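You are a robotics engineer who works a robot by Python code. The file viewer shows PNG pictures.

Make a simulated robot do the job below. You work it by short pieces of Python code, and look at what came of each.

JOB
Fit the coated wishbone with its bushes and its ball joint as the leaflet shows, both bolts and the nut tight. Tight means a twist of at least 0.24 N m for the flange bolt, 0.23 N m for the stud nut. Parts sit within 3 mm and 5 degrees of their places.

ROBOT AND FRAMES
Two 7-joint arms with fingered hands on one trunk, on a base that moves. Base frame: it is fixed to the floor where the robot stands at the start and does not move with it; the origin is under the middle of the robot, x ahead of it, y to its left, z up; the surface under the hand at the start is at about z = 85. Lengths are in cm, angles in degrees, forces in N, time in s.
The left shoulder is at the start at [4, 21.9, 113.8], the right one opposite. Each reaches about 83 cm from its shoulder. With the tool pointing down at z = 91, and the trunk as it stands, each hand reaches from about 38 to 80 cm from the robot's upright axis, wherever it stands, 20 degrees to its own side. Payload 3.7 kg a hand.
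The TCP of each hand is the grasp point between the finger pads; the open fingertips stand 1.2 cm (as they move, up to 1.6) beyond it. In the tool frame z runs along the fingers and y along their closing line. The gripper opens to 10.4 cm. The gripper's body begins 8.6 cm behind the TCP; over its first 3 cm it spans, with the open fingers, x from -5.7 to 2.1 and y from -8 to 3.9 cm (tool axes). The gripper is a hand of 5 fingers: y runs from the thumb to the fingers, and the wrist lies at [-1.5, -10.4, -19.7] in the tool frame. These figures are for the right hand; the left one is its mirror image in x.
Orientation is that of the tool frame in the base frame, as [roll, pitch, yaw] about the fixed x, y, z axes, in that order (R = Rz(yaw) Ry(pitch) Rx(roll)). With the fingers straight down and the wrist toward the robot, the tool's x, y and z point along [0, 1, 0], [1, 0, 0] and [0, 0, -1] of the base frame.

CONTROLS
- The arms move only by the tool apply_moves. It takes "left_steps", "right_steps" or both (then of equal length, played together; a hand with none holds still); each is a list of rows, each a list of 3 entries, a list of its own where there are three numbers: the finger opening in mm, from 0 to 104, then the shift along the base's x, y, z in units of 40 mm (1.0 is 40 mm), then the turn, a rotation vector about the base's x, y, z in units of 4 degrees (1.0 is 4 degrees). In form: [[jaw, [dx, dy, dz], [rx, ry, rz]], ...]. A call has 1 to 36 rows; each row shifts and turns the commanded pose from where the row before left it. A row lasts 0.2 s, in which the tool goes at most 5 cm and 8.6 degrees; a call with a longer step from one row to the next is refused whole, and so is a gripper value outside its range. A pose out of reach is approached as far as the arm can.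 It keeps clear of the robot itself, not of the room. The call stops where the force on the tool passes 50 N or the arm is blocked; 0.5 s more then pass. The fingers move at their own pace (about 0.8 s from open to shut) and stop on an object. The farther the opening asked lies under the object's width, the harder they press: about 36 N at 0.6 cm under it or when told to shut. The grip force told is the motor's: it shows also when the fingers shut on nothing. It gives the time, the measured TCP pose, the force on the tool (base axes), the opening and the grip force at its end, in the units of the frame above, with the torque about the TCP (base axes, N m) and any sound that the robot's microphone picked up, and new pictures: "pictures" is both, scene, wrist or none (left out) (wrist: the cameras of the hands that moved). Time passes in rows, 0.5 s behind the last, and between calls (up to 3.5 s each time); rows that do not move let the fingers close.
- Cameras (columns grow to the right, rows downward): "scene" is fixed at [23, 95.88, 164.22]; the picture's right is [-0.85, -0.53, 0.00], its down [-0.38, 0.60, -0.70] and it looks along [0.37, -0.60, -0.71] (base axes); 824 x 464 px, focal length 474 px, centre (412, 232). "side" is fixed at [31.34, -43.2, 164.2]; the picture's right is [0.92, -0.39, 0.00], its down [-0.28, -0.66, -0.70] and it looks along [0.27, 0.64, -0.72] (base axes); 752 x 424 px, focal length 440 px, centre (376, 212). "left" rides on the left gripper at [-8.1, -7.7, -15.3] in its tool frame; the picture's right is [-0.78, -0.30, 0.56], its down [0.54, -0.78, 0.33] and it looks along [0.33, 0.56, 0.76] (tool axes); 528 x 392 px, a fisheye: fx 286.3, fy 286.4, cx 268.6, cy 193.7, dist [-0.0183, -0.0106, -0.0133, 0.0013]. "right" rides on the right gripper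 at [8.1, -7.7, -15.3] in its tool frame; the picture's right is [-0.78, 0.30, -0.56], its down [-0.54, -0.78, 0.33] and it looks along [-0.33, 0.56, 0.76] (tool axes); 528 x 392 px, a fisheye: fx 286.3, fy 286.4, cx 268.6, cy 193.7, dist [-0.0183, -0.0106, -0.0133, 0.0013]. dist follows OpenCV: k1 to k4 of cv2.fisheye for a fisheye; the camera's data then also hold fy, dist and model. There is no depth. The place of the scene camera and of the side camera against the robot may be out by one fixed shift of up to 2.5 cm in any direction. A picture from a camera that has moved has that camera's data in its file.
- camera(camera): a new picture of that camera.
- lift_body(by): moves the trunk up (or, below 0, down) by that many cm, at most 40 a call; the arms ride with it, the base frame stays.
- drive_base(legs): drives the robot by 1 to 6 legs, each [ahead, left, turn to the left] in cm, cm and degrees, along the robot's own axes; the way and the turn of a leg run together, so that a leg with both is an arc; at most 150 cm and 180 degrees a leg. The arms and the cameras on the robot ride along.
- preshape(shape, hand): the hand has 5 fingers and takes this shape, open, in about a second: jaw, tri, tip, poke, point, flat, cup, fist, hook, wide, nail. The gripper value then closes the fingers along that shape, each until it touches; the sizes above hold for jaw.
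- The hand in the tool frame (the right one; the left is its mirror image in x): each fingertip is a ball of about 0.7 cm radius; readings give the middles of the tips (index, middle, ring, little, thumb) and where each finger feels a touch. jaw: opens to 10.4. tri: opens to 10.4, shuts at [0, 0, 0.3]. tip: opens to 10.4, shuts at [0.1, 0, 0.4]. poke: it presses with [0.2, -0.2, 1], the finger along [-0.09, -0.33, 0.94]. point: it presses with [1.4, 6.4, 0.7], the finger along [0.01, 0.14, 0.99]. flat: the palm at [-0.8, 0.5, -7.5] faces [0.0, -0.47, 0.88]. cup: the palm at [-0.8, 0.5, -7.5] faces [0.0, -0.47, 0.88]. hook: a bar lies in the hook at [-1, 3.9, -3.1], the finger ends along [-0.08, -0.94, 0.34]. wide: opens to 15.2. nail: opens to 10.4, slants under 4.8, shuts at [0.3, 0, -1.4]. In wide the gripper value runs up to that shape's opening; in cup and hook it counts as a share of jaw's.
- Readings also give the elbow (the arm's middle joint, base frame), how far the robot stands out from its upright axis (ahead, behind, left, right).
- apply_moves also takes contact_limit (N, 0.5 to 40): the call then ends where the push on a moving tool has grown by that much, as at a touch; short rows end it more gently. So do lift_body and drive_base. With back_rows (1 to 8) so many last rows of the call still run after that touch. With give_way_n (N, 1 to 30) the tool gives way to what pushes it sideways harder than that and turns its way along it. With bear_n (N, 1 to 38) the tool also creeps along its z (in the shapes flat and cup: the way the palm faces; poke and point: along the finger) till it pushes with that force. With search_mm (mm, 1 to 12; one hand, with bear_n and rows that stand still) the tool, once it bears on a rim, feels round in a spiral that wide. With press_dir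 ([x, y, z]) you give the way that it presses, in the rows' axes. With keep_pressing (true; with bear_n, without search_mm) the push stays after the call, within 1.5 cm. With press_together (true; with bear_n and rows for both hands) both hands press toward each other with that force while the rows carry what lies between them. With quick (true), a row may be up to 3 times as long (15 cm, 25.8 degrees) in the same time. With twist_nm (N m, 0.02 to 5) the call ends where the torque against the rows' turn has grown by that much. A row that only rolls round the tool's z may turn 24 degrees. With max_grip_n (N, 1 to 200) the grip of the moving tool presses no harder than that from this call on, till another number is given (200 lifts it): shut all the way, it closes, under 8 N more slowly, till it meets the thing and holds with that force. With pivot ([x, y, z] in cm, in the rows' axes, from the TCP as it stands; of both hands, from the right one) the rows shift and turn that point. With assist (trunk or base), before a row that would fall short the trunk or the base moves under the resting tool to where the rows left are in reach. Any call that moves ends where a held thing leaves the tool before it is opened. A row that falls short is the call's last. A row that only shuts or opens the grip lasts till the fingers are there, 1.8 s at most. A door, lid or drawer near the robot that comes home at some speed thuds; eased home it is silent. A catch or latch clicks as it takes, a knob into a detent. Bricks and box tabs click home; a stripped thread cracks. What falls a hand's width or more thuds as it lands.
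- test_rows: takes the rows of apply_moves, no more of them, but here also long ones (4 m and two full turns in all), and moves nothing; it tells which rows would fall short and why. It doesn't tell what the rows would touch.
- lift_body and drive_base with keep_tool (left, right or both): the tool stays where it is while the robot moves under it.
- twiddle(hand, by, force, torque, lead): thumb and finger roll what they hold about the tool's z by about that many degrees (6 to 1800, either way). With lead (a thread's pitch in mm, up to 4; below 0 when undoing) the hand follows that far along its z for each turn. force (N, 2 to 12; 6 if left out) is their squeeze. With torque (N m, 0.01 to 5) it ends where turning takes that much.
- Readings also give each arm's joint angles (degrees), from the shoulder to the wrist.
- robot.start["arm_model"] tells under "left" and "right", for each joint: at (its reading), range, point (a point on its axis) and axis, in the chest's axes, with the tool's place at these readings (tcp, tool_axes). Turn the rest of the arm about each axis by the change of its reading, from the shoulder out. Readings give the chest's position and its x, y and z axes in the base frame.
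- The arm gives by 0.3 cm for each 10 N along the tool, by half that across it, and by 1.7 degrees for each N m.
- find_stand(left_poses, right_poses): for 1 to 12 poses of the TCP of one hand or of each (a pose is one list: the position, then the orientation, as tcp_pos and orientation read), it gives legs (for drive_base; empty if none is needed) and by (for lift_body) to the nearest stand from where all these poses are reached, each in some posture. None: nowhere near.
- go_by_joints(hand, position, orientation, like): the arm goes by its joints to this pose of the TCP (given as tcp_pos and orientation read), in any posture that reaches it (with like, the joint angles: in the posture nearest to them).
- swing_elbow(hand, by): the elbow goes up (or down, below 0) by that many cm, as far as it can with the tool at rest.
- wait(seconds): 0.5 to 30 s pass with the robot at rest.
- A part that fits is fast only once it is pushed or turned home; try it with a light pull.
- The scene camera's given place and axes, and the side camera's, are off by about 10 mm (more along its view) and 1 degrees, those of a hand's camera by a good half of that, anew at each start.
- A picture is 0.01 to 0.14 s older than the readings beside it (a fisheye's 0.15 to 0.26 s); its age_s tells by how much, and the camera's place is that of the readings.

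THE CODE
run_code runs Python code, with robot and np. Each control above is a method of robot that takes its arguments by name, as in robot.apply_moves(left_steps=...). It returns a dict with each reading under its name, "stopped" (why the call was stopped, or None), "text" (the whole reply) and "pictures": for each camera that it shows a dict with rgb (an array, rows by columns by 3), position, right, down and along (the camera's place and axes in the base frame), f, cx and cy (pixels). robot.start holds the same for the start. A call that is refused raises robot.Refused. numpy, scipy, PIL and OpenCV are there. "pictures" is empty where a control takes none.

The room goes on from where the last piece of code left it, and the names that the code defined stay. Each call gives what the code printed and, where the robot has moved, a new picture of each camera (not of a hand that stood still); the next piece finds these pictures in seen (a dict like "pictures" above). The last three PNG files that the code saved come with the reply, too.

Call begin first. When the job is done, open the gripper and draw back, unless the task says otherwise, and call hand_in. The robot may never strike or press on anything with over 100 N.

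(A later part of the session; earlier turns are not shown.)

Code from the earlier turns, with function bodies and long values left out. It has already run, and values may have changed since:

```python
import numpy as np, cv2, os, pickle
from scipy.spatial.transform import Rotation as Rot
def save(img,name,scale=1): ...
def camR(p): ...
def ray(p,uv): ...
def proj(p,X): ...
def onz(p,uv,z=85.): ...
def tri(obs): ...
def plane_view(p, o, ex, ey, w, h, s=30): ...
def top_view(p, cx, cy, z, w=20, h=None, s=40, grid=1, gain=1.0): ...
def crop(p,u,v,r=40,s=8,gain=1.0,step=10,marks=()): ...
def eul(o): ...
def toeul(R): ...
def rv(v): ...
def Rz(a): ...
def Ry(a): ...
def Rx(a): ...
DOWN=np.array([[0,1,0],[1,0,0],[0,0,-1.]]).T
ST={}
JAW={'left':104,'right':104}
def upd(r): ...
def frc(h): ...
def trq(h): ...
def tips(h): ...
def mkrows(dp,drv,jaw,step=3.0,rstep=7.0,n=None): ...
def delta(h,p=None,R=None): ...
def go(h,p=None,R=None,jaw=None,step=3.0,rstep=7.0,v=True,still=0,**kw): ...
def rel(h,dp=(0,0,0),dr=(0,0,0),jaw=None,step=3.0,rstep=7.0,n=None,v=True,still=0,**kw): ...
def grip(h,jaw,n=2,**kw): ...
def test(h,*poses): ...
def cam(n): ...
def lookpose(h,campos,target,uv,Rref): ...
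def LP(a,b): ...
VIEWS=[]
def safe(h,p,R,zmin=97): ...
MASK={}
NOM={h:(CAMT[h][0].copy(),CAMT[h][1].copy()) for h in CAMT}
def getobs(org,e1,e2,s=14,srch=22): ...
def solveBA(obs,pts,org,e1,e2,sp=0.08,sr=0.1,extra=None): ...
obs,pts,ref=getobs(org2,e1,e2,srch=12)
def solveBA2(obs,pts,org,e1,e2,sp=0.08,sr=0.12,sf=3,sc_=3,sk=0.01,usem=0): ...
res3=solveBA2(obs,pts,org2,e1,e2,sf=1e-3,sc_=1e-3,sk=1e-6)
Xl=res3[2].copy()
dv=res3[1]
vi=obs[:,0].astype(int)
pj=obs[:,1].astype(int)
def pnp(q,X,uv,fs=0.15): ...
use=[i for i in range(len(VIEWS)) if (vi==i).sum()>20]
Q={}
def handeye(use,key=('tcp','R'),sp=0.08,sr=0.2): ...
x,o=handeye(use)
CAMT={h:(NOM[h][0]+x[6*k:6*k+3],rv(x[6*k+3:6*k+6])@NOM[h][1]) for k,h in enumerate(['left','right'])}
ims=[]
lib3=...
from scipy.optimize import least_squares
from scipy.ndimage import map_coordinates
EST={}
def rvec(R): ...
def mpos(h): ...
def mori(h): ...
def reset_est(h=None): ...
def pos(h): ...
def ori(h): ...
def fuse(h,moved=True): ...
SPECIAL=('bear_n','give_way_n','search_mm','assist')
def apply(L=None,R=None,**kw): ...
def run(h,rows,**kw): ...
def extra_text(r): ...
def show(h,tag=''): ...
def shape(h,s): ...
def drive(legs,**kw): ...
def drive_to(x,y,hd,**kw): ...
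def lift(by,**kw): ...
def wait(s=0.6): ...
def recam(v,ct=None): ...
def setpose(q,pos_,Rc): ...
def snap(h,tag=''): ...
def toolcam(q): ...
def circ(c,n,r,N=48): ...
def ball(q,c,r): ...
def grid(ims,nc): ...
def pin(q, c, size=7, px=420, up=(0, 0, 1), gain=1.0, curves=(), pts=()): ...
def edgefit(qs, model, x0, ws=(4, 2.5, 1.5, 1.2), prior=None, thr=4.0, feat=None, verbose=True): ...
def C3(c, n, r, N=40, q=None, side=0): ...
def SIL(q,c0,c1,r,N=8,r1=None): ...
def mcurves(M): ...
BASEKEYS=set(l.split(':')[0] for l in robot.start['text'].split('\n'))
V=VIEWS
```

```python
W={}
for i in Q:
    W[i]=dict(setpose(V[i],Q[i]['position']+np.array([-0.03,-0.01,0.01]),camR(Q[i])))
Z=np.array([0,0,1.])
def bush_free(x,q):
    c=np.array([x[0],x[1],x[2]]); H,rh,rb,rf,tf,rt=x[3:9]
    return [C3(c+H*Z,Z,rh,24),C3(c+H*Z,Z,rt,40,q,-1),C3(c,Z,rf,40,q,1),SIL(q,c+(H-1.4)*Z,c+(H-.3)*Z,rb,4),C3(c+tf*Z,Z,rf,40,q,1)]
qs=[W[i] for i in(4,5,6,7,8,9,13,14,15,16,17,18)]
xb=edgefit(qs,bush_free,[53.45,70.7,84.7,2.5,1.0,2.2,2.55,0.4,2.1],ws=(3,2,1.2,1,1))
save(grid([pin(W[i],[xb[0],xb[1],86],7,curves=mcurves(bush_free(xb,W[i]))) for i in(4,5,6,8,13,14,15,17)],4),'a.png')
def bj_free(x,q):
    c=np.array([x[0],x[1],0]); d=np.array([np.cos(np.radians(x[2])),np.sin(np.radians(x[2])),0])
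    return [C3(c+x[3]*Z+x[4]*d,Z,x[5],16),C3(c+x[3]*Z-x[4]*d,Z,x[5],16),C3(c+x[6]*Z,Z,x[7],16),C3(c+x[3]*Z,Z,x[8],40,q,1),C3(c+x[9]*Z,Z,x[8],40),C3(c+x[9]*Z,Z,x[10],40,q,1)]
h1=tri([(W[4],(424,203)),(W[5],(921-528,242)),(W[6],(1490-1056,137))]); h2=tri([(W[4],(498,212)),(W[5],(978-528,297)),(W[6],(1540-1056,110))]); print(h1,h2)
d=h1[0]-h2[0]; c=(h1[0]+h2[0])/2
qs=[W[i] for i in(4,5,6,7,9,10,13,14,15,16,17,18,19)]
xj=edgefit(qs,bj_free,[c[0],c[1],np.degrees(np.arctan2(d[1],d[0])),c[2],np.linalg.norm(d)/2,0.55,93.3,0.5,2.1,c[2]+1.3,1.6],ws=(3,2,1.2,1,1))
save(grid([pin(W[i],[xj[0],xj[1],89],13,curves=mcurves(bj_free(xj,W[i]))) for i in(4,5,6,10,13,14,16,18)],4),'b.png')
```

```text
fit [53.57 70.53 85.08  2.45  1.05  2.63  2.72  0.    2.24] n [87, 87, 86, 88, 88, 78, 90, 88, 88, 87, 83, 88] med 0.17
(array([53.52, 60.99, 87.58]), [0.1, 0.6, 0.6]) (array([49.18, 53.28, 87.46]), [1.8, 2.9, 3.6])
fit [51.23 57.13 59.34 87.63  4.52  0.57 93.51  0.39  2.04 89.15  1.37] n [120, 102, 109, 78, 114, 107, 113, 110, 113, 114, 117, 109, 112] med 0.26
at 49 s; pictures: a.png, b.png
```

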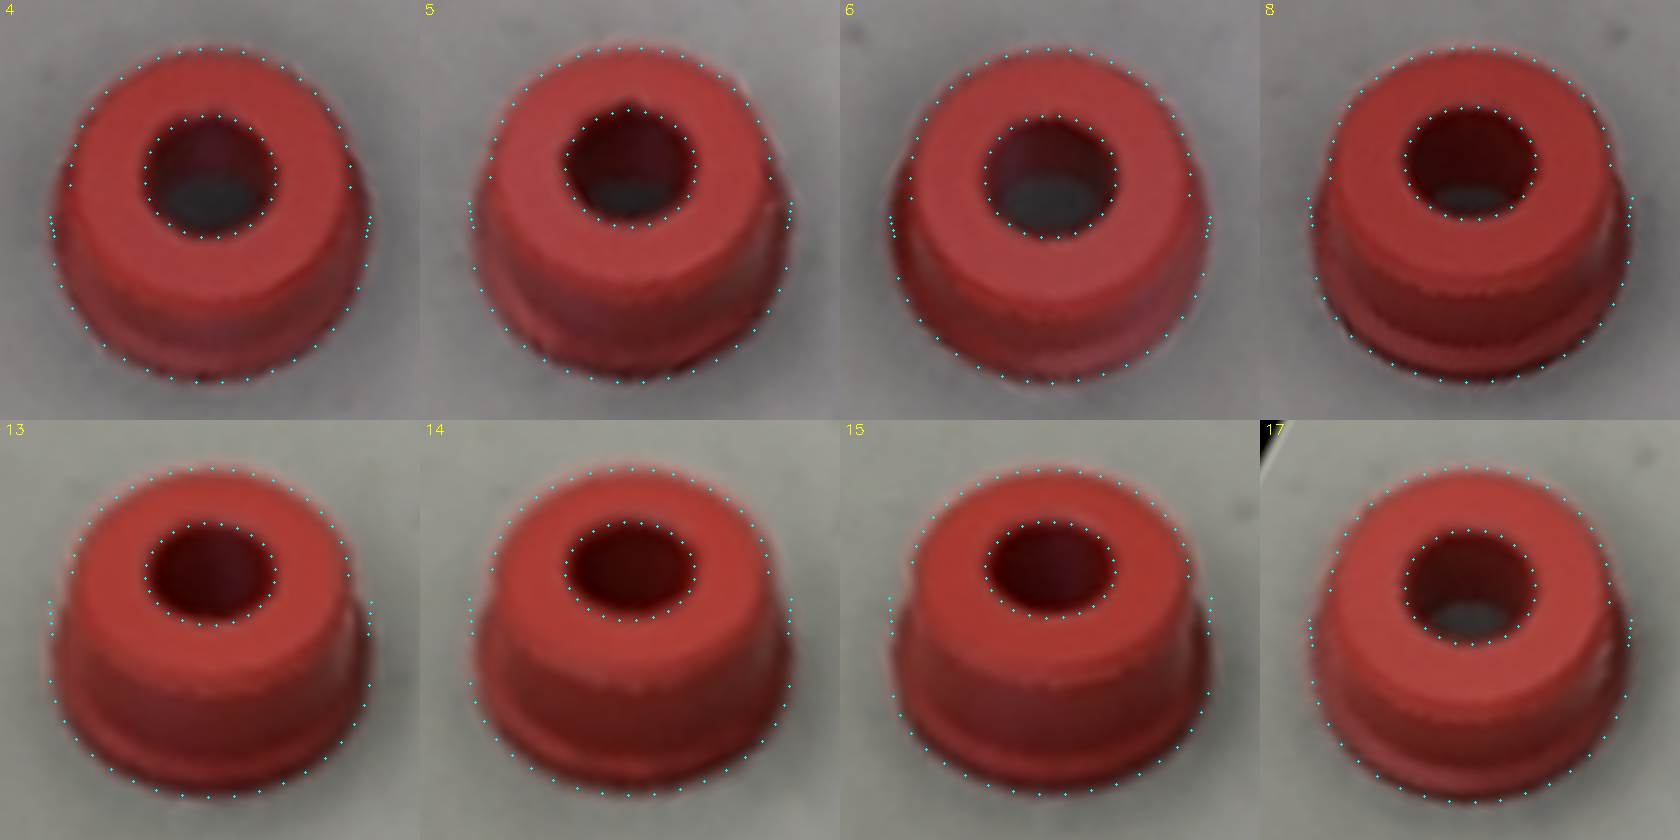

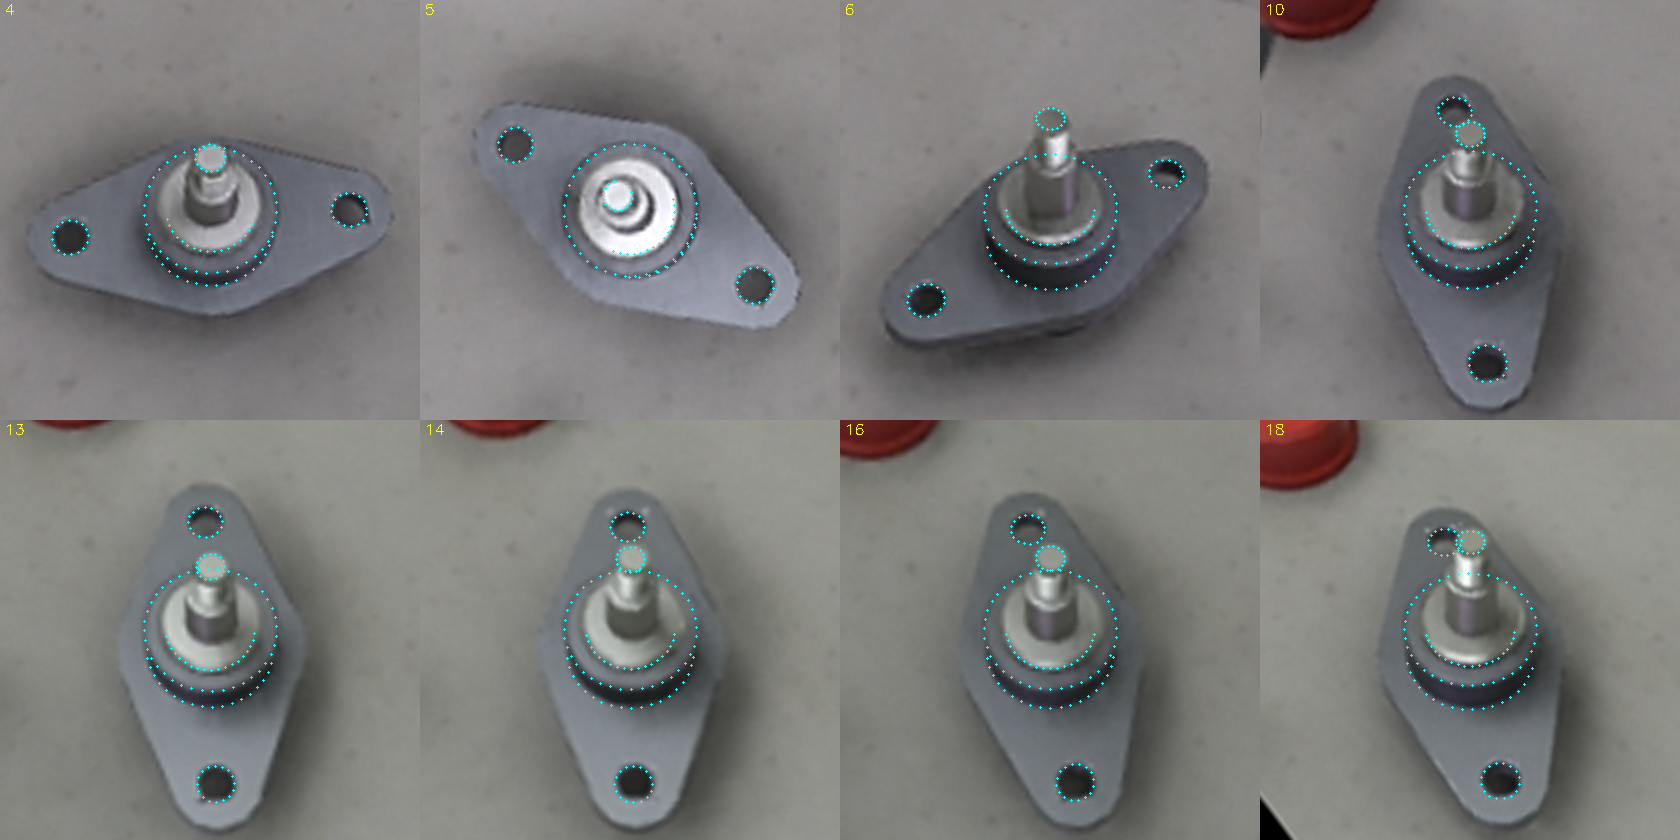

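```python
posesR=[([48,2,98],Rz(35)@DOWN),([50,14,99],Rz(45)@DOWN),([50,20,100],Rz(10)@DOWN),([54,-12,100],Rz(5)@DOWN),([62,-16,100],Rz(20)@DOWN),([50,-20,104],Rz(-10)@DOWN)]
test('right',*posesR)
posesL=[([50,52,101],Rz(-10)@DOWN),([48,41,99],Rz(-30)@DOWN),([50,28,100],Rz(-30)@DOWN),([50,24,101],Rz(0)@DOWN),([68,42,103],Rz(-5)@DOWN)]
test('left',([48,60,112],DOWN),*posesL)
```

```text
15 rows: right hand would fall short: row 2, 3, 12, 13, 14 (row 2: joint 7 at its end (1 is at the shoulder); short by 1.3 cm and 3.0 degrees; another posture of the arm reaches the last pose; with assist the robot looks for a place from which the rows are in reach)
right fingertips at the last pose, as now bent (base frame): [[55.8, -20.4, 103.7], [55.6, -22.1, 103.6], [55.3, -23.8, 104.0], [54.8, -25.2, 105.9], [44.1, -19.0, 103.8]]
16 rows: every row is in reach
left fingertips at the last pose, as now bent (base frame): [[73.8, 40.9, 102.7], [74.0, 42.5, 102.6], [74.3, 44.2, 103.0], [74.1, 45.7, 104.9], [62.2, 42.5, 102.8]]
at 49 s; pictures: scene, side
```

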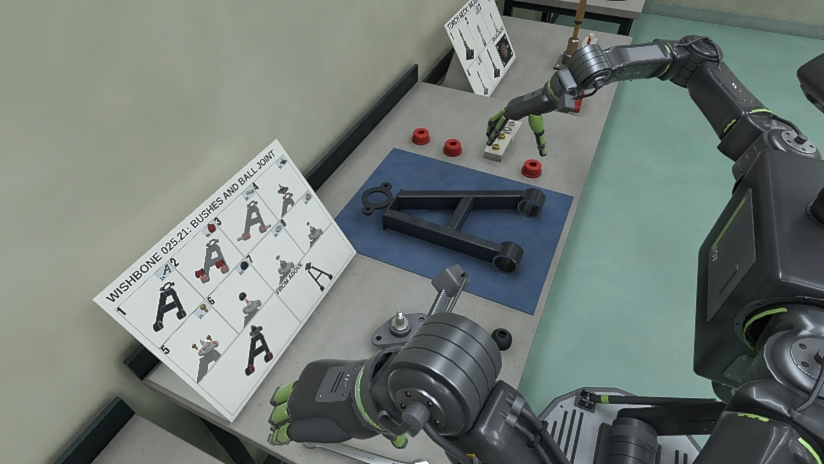

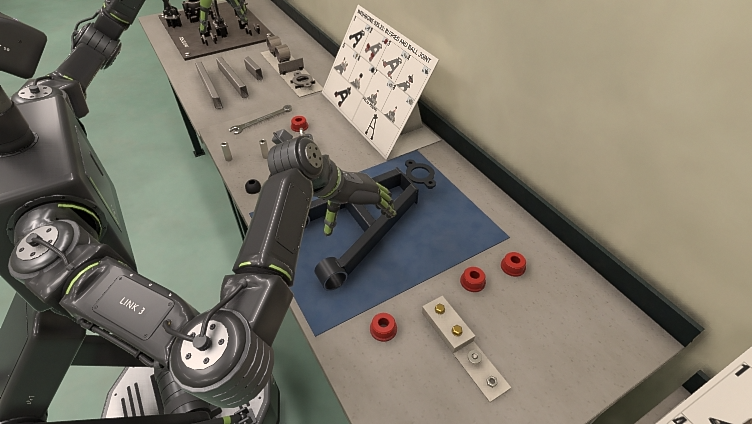

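```python
lib4=r'''
AM=robot.start['arm_model']
def fk(h,q,links=False):
    m=AM[h]; R=np.eye(3); t=np.zeros(3); pts=[]; axs=[]
    for i in range(7):
        p=np.array(m['point'][i]); a=np.array(m['axis'][i]); a=a/np.linalg.norm(a)
        pts.append(R@p+t); axs.append(R@a)
        Ri=rv(a*(q[i]-m['at'][i])); t=t+R@(p-Ri@p); R=R@Ri
    C=np.array(ST['chest axes']).T; c=np.array(ST['chest position'])
    P=c+C@(R@np.array(m['tcp'])+t); Rt=C@R@np.array(m['tool_axes']).T
    if links: return P,Rt,c+np.array(pts)@C.T,np.array(axs)@C.T
    return P,Rt
def ik(h,p,R,q0=None):
    q0=np.array(ST[h+'_joint angles'] if q0 is None else q0,float); rg=np.array(AM[h]['range'])
    def f(q):
        P,Rt=fk(h,q); return np.r_[P-p,rvec(Rt@R.T)*0.3,(q-q0)*0.002]
    s=least_squares(f,np.clip(q0,rg[:,0]+1.1,rg[:,1]-1.1),bounds=(rg[:,0]+1,rg[:,1]-1))
    return s.x.round(1),float(np.linalg.norm(s.fun[:6]).round(2))
'''
open('lib4.py','w').write(lib4); exec(lib4)
for h in('left','right'):
    P,Rt=fk(h,ST[h+'_joint angles']); print(ST[h+'_joint angles'],P-pos(h),rvec(Rt@ori(h).T))
tp=np.array([50,-2,118.]); tR=Rz(5)@DOWN
for q0 in([80,50,-33,108,66,-112,38],[80,50,-33,108,66,-100,30]): print(ik('right',tp,tR,q0))
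print(ik('right',tp,tR))
```

```text
[82.3, 68.0, -38.5, 87.7, 70.1, -98.9, 16.3] [-0.16 -0.28  0.22] [ 0.16 -0.05 -0.15]
[101.0, 64.2, -87.2, 116.2, -109.0, 75.6, -127.6] [-0.26 -0.35  0.15] [ 0.02 -0.13 -0.11]
(array([  84.3,   57.9,  -30.3,   94.1,   67.2, -112.3,   22.2]), 0.0)
(array([  85.3,   58.9,  -32.3,   94.1,   68.4, -111.2,   22.7]), 0.0)
(array([ 116.5,   68.8,  -77.6,   94.1,  -95.1,   93.7, -153.1]), 0.0)
at 49 s; pictures: none, as the robot has not moved
```

```python
go('right',[52,0,120],Rz(5)@DOWN)
q,e=ik('right',np.array([52,0,120.]),Rz(5)@DOWN,[80,50,-33,108,66,-100,30]); print(q,e, ST['right_joint angles'])
try:
    r=upd(robot.go_by_joints(hand='right',position=[52,0,120],orientation=list(map(float,toeul(Rz(5)@DOWN))),like=list(map(float,q))))
    reset_est('right'); show('right'); print(ST['right_joint angles'],ST['right_elbow'])
except robot.Refused as ex_: print('refused',ex_)
test('right',*posesR)
```

```text
R p [ 51.99  -0.01 119.99] dm [-0.05 -0.04 -0.03] o [180.   0.  95.] F [-0.1 -0.3  0.2] T [0.   0.03 0.  ] op 10.37 g 0.1 right joints allow a turn about the tool's z of: [110.0, -10.0]
[  90.8   53.   -35.5   88.1   64.9 -112.5   21.9] 0.0 [119.1, 63.2, -79.0, 88.7, -95.4, 94.4, -153.0]
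 R p [ 51.97   0.15 119.96] dm [0. 0. 0.] o [-179.8    0.    95.2] F [ 0.6 -0.3  0.2] T [-0.01  0.01 -0.02] op 10.37 g 0.2 
[100.1, 58.3, -50.7, 88.1, 73.8, -105.7, 24.7] [25.93, -13.94, 117.89]
16 rows: every row is in reach
right fingertips at the last pose, as now bent (base frame): [[55.9, -20.6, 103.8], [55.7, -22.3, 103.7], [55.4, -23.9, 104.1], [54.9, -25.4, 106.0], [44.2, -19.1, 103.8]]
at 58 s; pictures: scene, right, side
```

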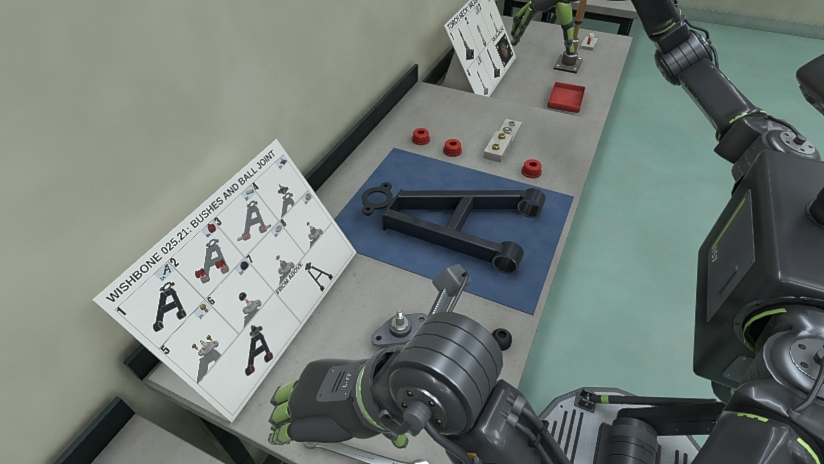

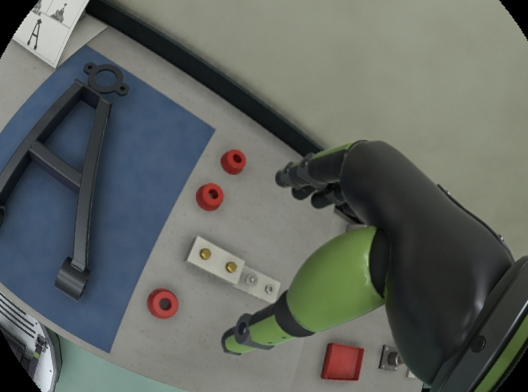

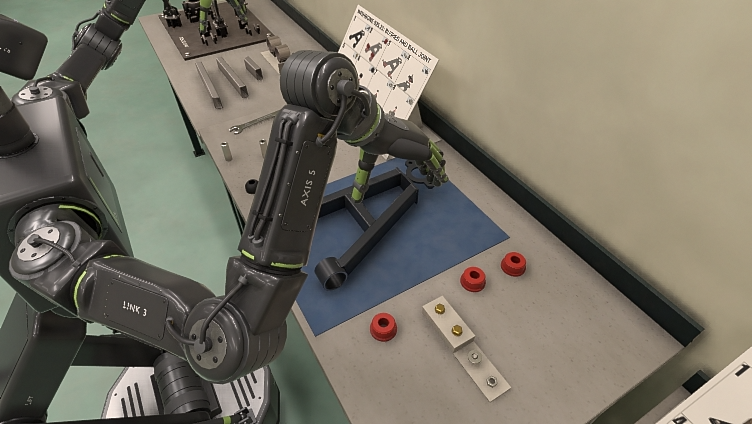

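```python
n0=len(VIEWS)
for p,R in posesR:
    r=go('right',p,R,still=1)
    if r['stopped']: break
    q=snap('right','s'); q['mask']=MASK['right']; print(ST['right_elbow'])
go('right',[52,-18,108],Rz(0)@DOWN)
go('left',[48,60,112],DOWN)
for p,R in posesL:
    r=go('left',p,R,still=1)
    if r['stopped']: break
    q=snap('left','s'); q['mask']=MASK['left']; print(ST['left_elbow'])
ims=[]
for v in VIEWS[n0:]:
    im=v['rgb'].copy(); cv2.putText(im,str(v['i']),(5,20),0,0.7,(255,255,0),2); ims.append(im)
save(grid(ims[:6],3),'a.png'); save(grid(ims[6:],3),'b.png')
```

```text
R p [47.93  2.01 97.96] dm [-0.06  0.02 -0.03] o [-180.    -0.1  124.8] F [-1.  -0.4 -0.2] T [-0.01 -0.02 -0.03] op 10.37 g 0.0 right joints allow a turn about the tool's z of: [170.0, -170.0]
[15.73, -20.35, 111.41]
 R p [50.03 13.93 99.03] dm [ 0.07 -0.15  0.06] o [179.9   0.1 135. ] F [ 0.1  0.2 -0.5] T [-0.02 -0.02 -0.01] op 10.37 g 0.2 right joints allow a turn about the tool's z of: [170.0, -160.0]
[24.65, -14.69, 108.83]
 R p [ 49.98  19.99 100.03] dm [-0.04 -0.04  0.09] o [179.9   0.1 100. ] F [ 0.   0.6 -0.3] T [ 0.01  0.02 -0.01] op 10.37 g 0.1 right joints allow a turn about the tool's z of: [140.0, -200.0]
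[30.0, -9.04, 109.05]
 R p [ 54.02 -12.01  99.98] dm [ 0.1  -0.02 -0.07] o [180.  -0.  95.] F [ 0.3  0.2 -0.5] T [0.01 0.02 0.02] op 10.37 g 0.0 right joints allow a turn about the tool's z of: [150.0, -90.0]
[15.88, -20.12, 111.84]
 R p [ 62.   -16.03 100.02] dm [ 0.03 -0.17  0.08] o [180.   -0.1 110. ] F [ 0.8 -0.1  0.5] T [ 0.03 -0.06 -0.02] op 10.37 g 0.1 right joints allow a turn about the tool's z of: [120.0, -20.0]
[25.16, -14.86, 111.13]
 R p [ 50.02 -20.01 103.99] dm [ 0.09 -0.05 -0.08] o [-180.   -0.   80.] F [0.  0.  0.4] T [ 0.03  0.01 -0.01] op 10.37 g 0.0 right joints allow a turn about the tool's z of: [70.0, -90.0]
[11.56, -21.48, 114.75]
 R p [ 52.   -18.   108.02] dm [ 0.01 -0.03  0.12] o [-179.9   -0.    90. ] F [ 0.  -0.2 -0.6] T [-0.02  0.01  0.01] op 10.37 g 0.0 right joints allow a turn about the tool's z of: [70.0, -70.0]
 L p [ 48.03  59.95 111.96] dm [ 0.17 -0.28 -0.2 ] o [-180.    -0.    90.1] F [-0.3 -0.3 -0.1] T [0.02 0.02 0.02] op 10.37 g 0.1 left joints allow a turn about the tool's z of: [100.0, -130.0]
 L p [ 50.    52.03 101.  ] dm [0.01 0.14 0.03] o [-180.    0.   80.] F [-0.1 -0.7 -0.7] T [-0.01  0.05 -0.03] op 10.37 g 0.0 left joints allow a turn about the tool's z of: [120.0, -150.0]
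[21.86, 73.24, 106.15]
 L p [48.   41.   99.01] dm [ 0.   -0.02  0.05] o [180.  -0.  60.] F [-0.3  0.5 -0.7] T [ 0.04  0.   -0.03] op 10.37 g 0.2 left joints allow a turn about the tool's z of: [120.0, -170.0]
[25.31, 68.77, 104.69]
 L p [50.03 28.02 99.99] dm [ 0.13  0.12 -0.06] o [180.  -0.  60.] F [-0.3  0.1 -0.3] T [0.01 0.   0.01] op 10.37 g 0.1 left joints allow a turn about the tool's z of: [90.0, -100.0]
[29.3, 58.28, 107.33]
 L p [ 50.01  24.01 101.  ] dm [0.04 0.04 0.02] o [180.  -0.  90.] F [ 0.5 -0.7 -0.7] T [ 0.03 -0.01 -0.02] op 10.37 g 0.1 left joints allow a turn about the tool's z of: [110.0, -50.0]
[30.89, 52.56, 112.22]
 L p [ 68.    41.97 102.99] dm [-0.02 -0.13 -0.06] o [-180.    0.   85.] F [-0.1  0.4 -0.4] T [0.02 0.03 0.  ] op 10.37 g 0.1 left joints allow a turn about the tool's z of: [20.0, -30.0]
[30.38, 54.47, 116.51]
at 84 s; pictures: scene, right, left, side, a.png, b.png
```

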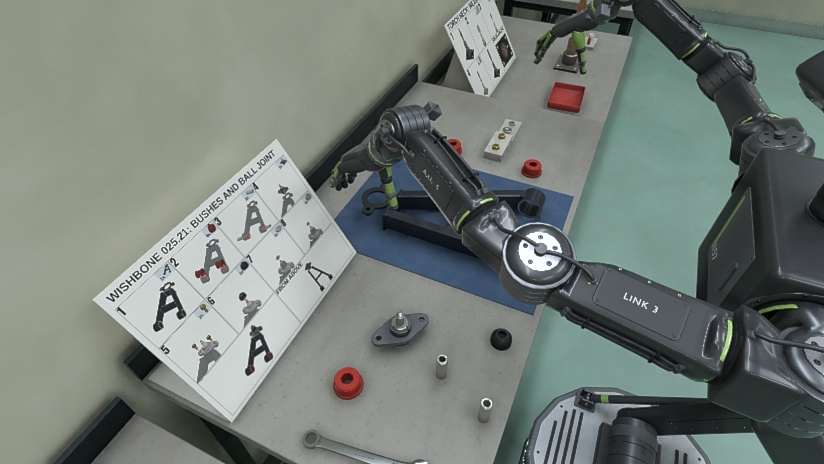

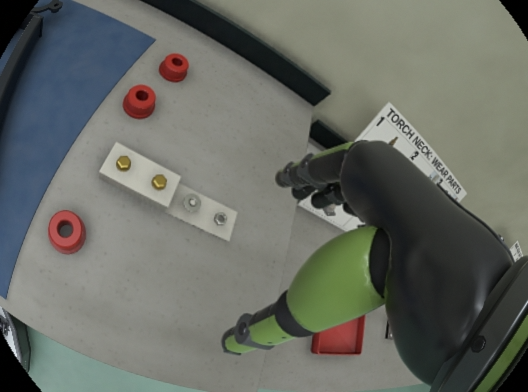

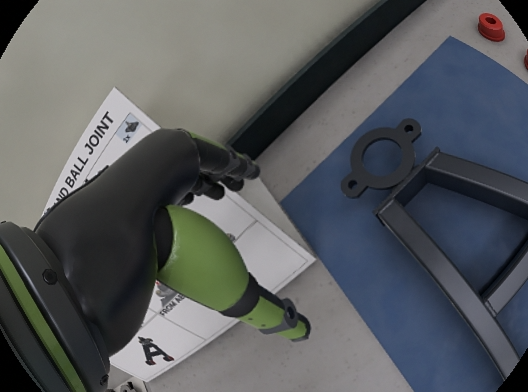

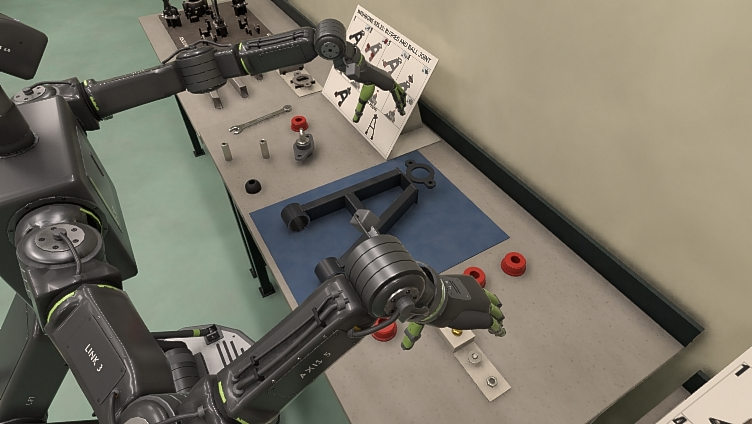

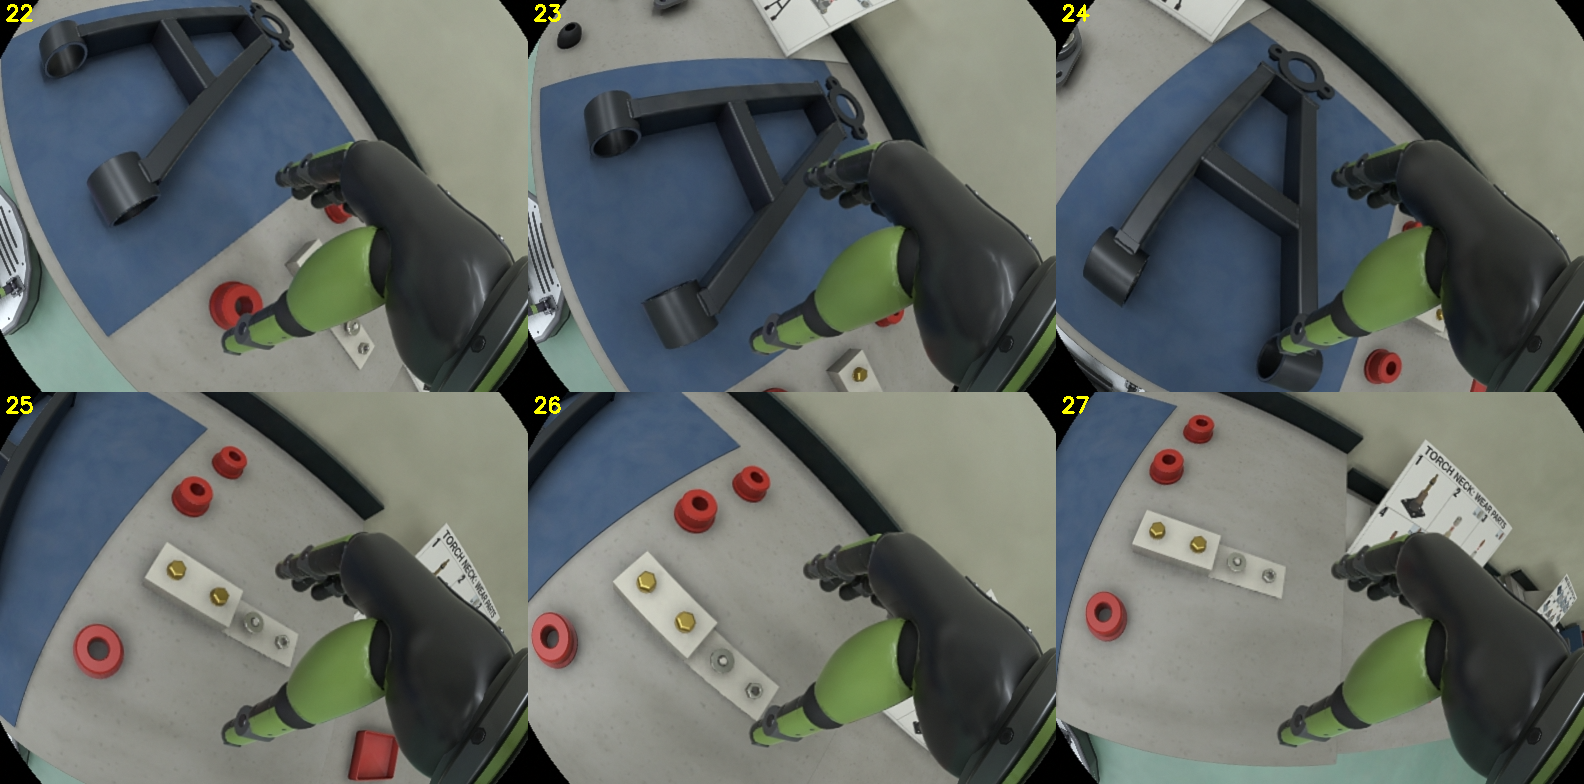

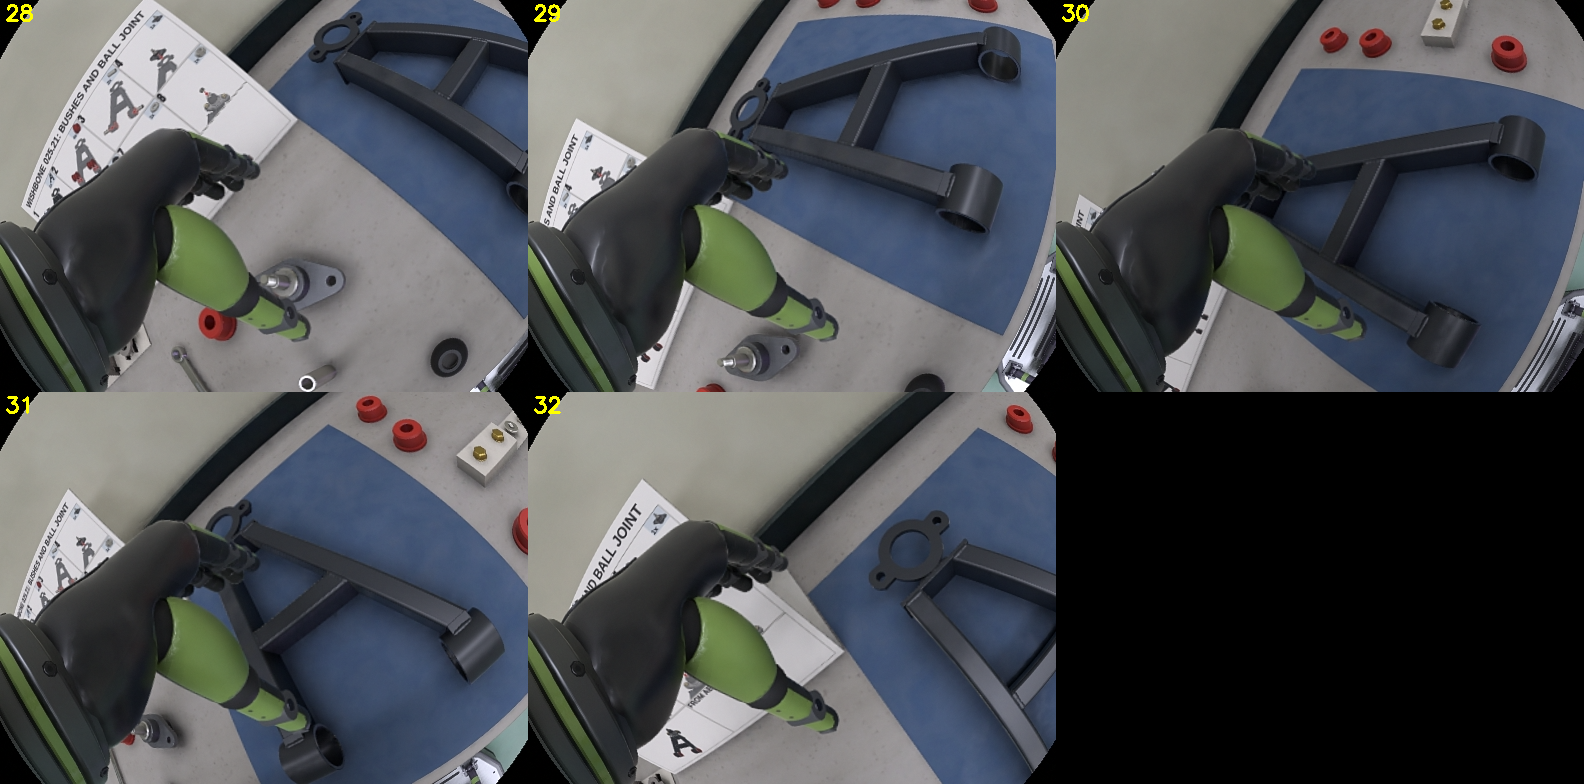

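```python
def tube(q,c,a,hl,ro,ri,ext=None):
    M=[]
    for s in(1,-1):
        f=c+s*hl*a; facing=(q['position']-f)@a*s>1.5
        m=C3(f,a,ro,40,q,1); 
        if facing: m=C3(f,a,ro,40); 
        M.append(m)
        m=C3(f,a,ri,40); M.append((m[0],m[1],m[2]&facing))
    m=SIL(q,c-hl*a,c+hl*a,ro,10); xdir=np.cross(a,Z)
    M.append((m[0],m[1],((m[0]-c)@xdir<0)|(abs((m[0]-c)@a)>1.5)))
    return M
def eyes_model(x,q):
    a=np.array([-np.sin(np.radians(x[3])),np.cos(np.radians(x[3])),0]); c=x[:3]
    return tube(q,c+x[4]*a,a,*x[5:8])+tube(q,c-x[4]*a,a,*x[5:8])
ids=[20,21,22,23,24,29,30,31]
xe=edgefit([V[i] for i in ids],eyes_model,[42.3,21.1,88.1,7.3,9.8,2.3,2.75,2.35],ws=(5,3,2,1.5,1.2),thr=3)
a=np.array([-np.sin(np.radians(xe[3])),np.cos(np.radians(xe[3])),0])
save(grid([pin(V[i],xe[:3]+s*xe[4]*a,10,gain=1.7,curves=mcurves(eyes_model(xe,V[i]))) for s,ii in((1,(20,22,23,24,29,30)),(-1,(21,22,23,29,30,31))) for i in ii],4),'a.png')
for h in('left','right'):
    print(h); edgefit([V[i] for i in ids if V[i]['hand']==h],eyes_model,xe,ws=(2,1.5,1.2),thr=3)
def bushM(q,c,a,front=None):
    # c: centre of the flange's back face; a: towards the body's end
    H=2.47; M=[]
    fr=(q['position']-c-H*a)@a>0; bk=(q['position']-c)@a<0
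    m=C3(c+H*a,a,1.05,24); M.append((m[0],m[1],m[2]&fr))
    m=C3(c+H*a,a,2.24,40,q,-1); m2=C3(c+H*a,a,2.24,40,q,1); M.append((m[0],m[1],m[2] if fr else m2[2]))
    m=C3(c,a,2.72,40,q,1); M.append((m[0],m[1],m[2]|bk))
    m=C3(c,a,1.05,24); M.append((m[0],m[1],m[2]&bk))
    return M
def stand_bush(x,q): return bushM(q,np.array(x[:3]),Z)
BUSH={'L':np.array([53.57,70.53,85.08])}
for k,o,ii in(('1',[(V[25],(232,459-392)),(V[26],(756-528,479-392))],(25,26,27,31,32)),('2',[(V[25],(197,491-392)),(V[26],(700-528,503-392))],(25,26,27,30,31)),('3',[(V[25],(98,649-392)),(V[27],(1103-1056,613-392))],(25,26,27,30,24))):
    c=tri(o)[0]; c=onz(o[0][0],o[0][1],87.55)-2.47*Z
    BUSH[k]=edgefit([V[i] for i in ii],stand_bush,c,ws=(4,2,1.5))
```

```text
fit [42.44 21.06 87.94  7.5   9.53  2.23  2.76  2.43] n [39, 176, 178, 128, 134, 177, 173, 112] med 0.41
left
fit [42.47 20.93 87.83  7.42  9.65  2.25  2.78  2.45] n [184, 187, 182] med 0.31
right
fit [42.43 21.08 87.93  7.66  9.54  2.23  2.76  2.42] n [48, 173, 174, 126, 135] med 0.33
fit [82.04 -0.33 85.07] n [64, 64, 64, 27, 9] med 0.29
fit [71.5  -0.35 85.24] n [64, 62, 64, 64, 26] med 0.38
fit [49.27 -3.2  85.21] n [51, 55, 63, 64, 50] med 0.29
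at 84 s; pictures: a.png
```

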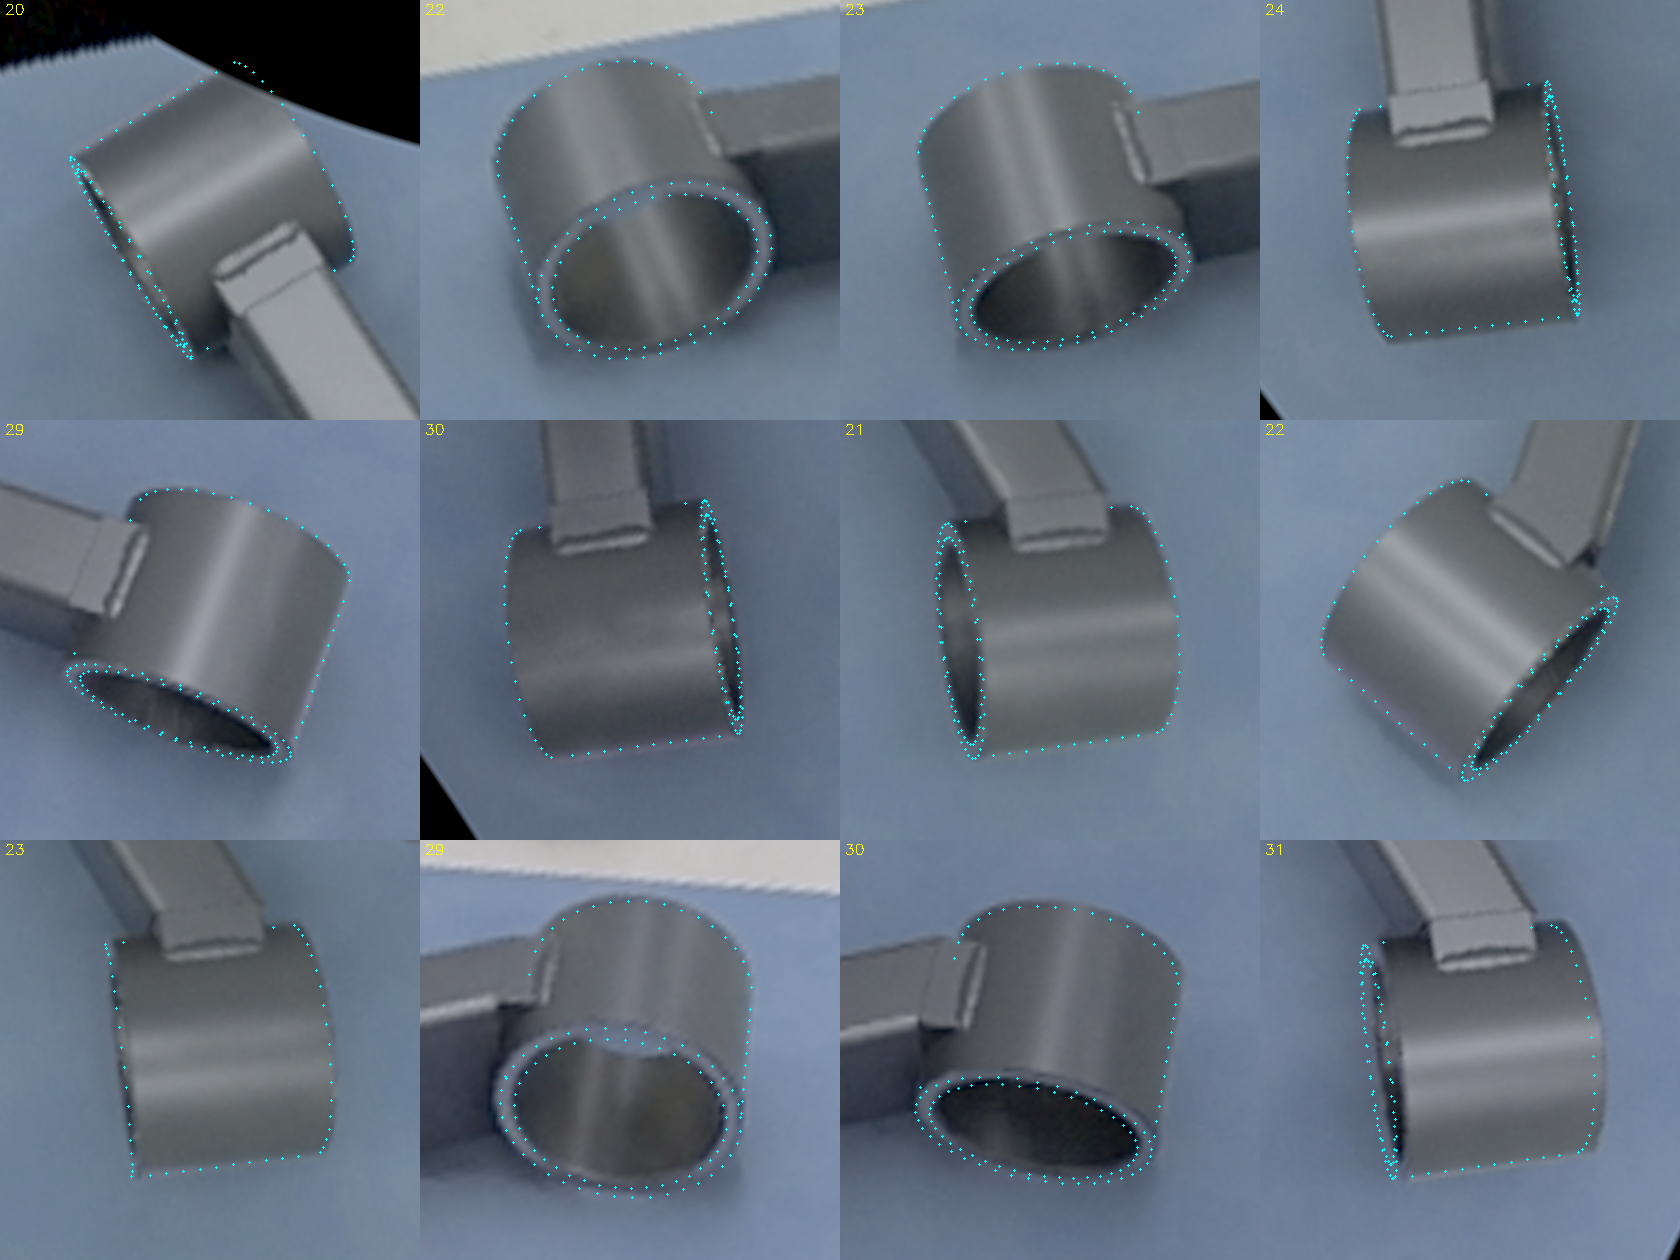

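```python
go('left',[52,50,106],Rz(5)@DOWN)
ims=[]
for s in('tri','tip','nail'):
    shape('left',s)
    for j in(70,54,46,20,10,0):
        grip('left',j,v=False); print(' ',j,ST['left_opening'],ST['left_grip_force'],ST['left_fingertips'])
        if j==54:
            ims.append(cam('left')['rgb']); ims.append(cv2.resize(cam('scene')['rgb'][130:326,280:544],None,fx=2,fy=2,interpolation=cv2.INTER_CUBIC))
    grip('left',80,v=False)
save(grid(ims[0::2]+ims[1::2],3),'a.png')
```

```text
L p [ 51.96  49.96 105.98] dm [-0.19 -0.2  -0.08] o [180.  -0.  95.] F [-0.7  0.1  0.5] T [ 0.01 -0.01  0.02] op 10.37 g 0.1 left joints allow a turn about the tool's z of: [120.0, -110.0]
left tri 10.18 [[-0.77, 5.8, 0.31], [0.9, 5.84, 0.39], [2.48, -0.72, -5.15], [3.62, -0.8, -5.58], [-0.03, -5.82, 0.29]] None
  70 7.16 0.0 [[-0.89, 4.19, 0.39], [0.95, 4.14, 0.41], [2.5, -0.73, -5.51], [3.64, -0.83, -6.21], [0.03, -4.32, 0.35]]
  54 5.41 0.0 [[-0.88, 3.44, 0.35], [0.87, 3.4, 0.33], [2.5, -0.73, -5.51], [3.64, -0.83, -6.21], [0.06, -3.49, 0.29]]
  46 4.55 0.1 [[-0.74, 3.0, 0.39], [0.87, 2.96, 0.33], [2.5, -0.73, -5.51], [3.64, -0.83, -6.21], [-0.01, -3.12, 0.37]]
  20 1.69 0.0 [[-0.84, 1.6, 0.35], [0.85, 1.58, 0.46], [2.5, -0.73, -5.51], [3.7, -0.82, -6.21], [-0.05, -1.59, 0.34]]
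  10 0.97 0.1 [[-0.86, 1.16, 0.36], [0.92, 1.21, 0.4], [2.5, -0.71, -5.55], [3.6, -0.9, -6.14], [0.01, -1.13, 0.23]]
  0 0.0 36.0 [[-0.9, 0.21, 0.25], [1.06, 0.1, 0.19], [2.51, -0.65, -6.02], [3.61, -0.84, -6.48], [0.03, 0.35, -0.09]]
left tip 10.4 [[0.08, 5.95, 0.16], [0.88, -0.27, -4.27], [2.53, -0.71, -5.66], [3.68, -0.8, -6.14], [0.01, -5.98, 0.16]] None
  70 6.74 0.0 [[-0.07, 4.05, 0.34], [0.83, -0.37, -4.7], [2.42, -0.68, -5.46], [3.67, -0.78, -6.25], [-0.02, -4.29, 0.3]]
  54 5.11 0.1 [[-0.05, 3.33, 0.35], [0.83, -0.37, -4.7], [2.42, -0.68, -5.46], [3.57, -0.75, -6.17], [0.01, -3.39, 0.35]]
  46 4.38 0.0 [[0.08, 2.96, 0.31], [0.83, -0.37, -4.7], [2.42, -0.68, -5.46], [3.57, -0.75, -6.17], [-0.05, -3.06, 0.27]]
  20 2.05 0.1 [[0.03, 1.73, 0.37], [0.83, -0.37, -4.7], [2.53, -0.69, -5.58], [3.57, -0.75, -6.17], [-0.04, -1.76, 0.28]]
  10 1.04 0.1 [[-0.09, 1.04, 0.42], [0.83, -0.37, -4.7], [2.53, -0.69, -5.58], [3.73, -0.78, -6.23], [-0.06, -1.33, 0.28]]
  0 0.02 36.0 [[-0.52, -1.31, -0.36], [0.87, -0.4, -5.11], [2.47, -0.69, -5.96], [3.59, -0.78, -6.45], [0.64, 0.64, -0.28]]
left nail 9.69 [[-0.02, 5.8, 0.37], [0.84, -0.36, -4.66], [2.51, -0.61, -5.51], [3.6, -0.77, -6.17], [-0.03, -5.87, 0.09]] None
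  70 7.02 0.0 [[0.04, 4.19, 0.33], [0.84, -0.36, -4.66], [2.51, -0.61, -5.51], [3.6, -0.79, -6.21], [0.01, -4.32, 0.19]]
  54 5.4 0.1 [[0.01, 3.18, -0.86], [0.89, -0.41, -4.76], [2.52, -0.69, -5.61], [3.6, -0.79, -6.21], [0.02, -3.08, -0.98]]
  46 4.56 0.0 [[-0.12, 3.04, -1.4], [0.89, -0.35, -4.76], [2.54, -0.72, -5.49], [3.6, -0.79, -6.09], [-0.13, -2.96, -1.45]]
  20 1.97 0.1 [[-0.33, 1.66, -1.39], [0.89, -0.35, -4.76], [2.54, -0.72, -5.49], [3.68, -0.75, -6.17], [-0.22, -1.71, -1.54]]
  10 1.03 0.1 [[-0.32, 1.24, -1.39], [0.97, -0.37, -4.77], [2.54, -0.72, -5.49], [3.7, -0.77, -6.19], [-0.31, -1.38, -1.5]]
  0 0.02 35.6 [[-0.49, 0.22, -1.44], [0.89, -0.39, -4.98], [2.46, -0.66, -5.79], [3.61, -0.83, -6.41], [-0.06, -0.62, -1.58]]
at 117 s; pictures: scene, left, side, a.png
```

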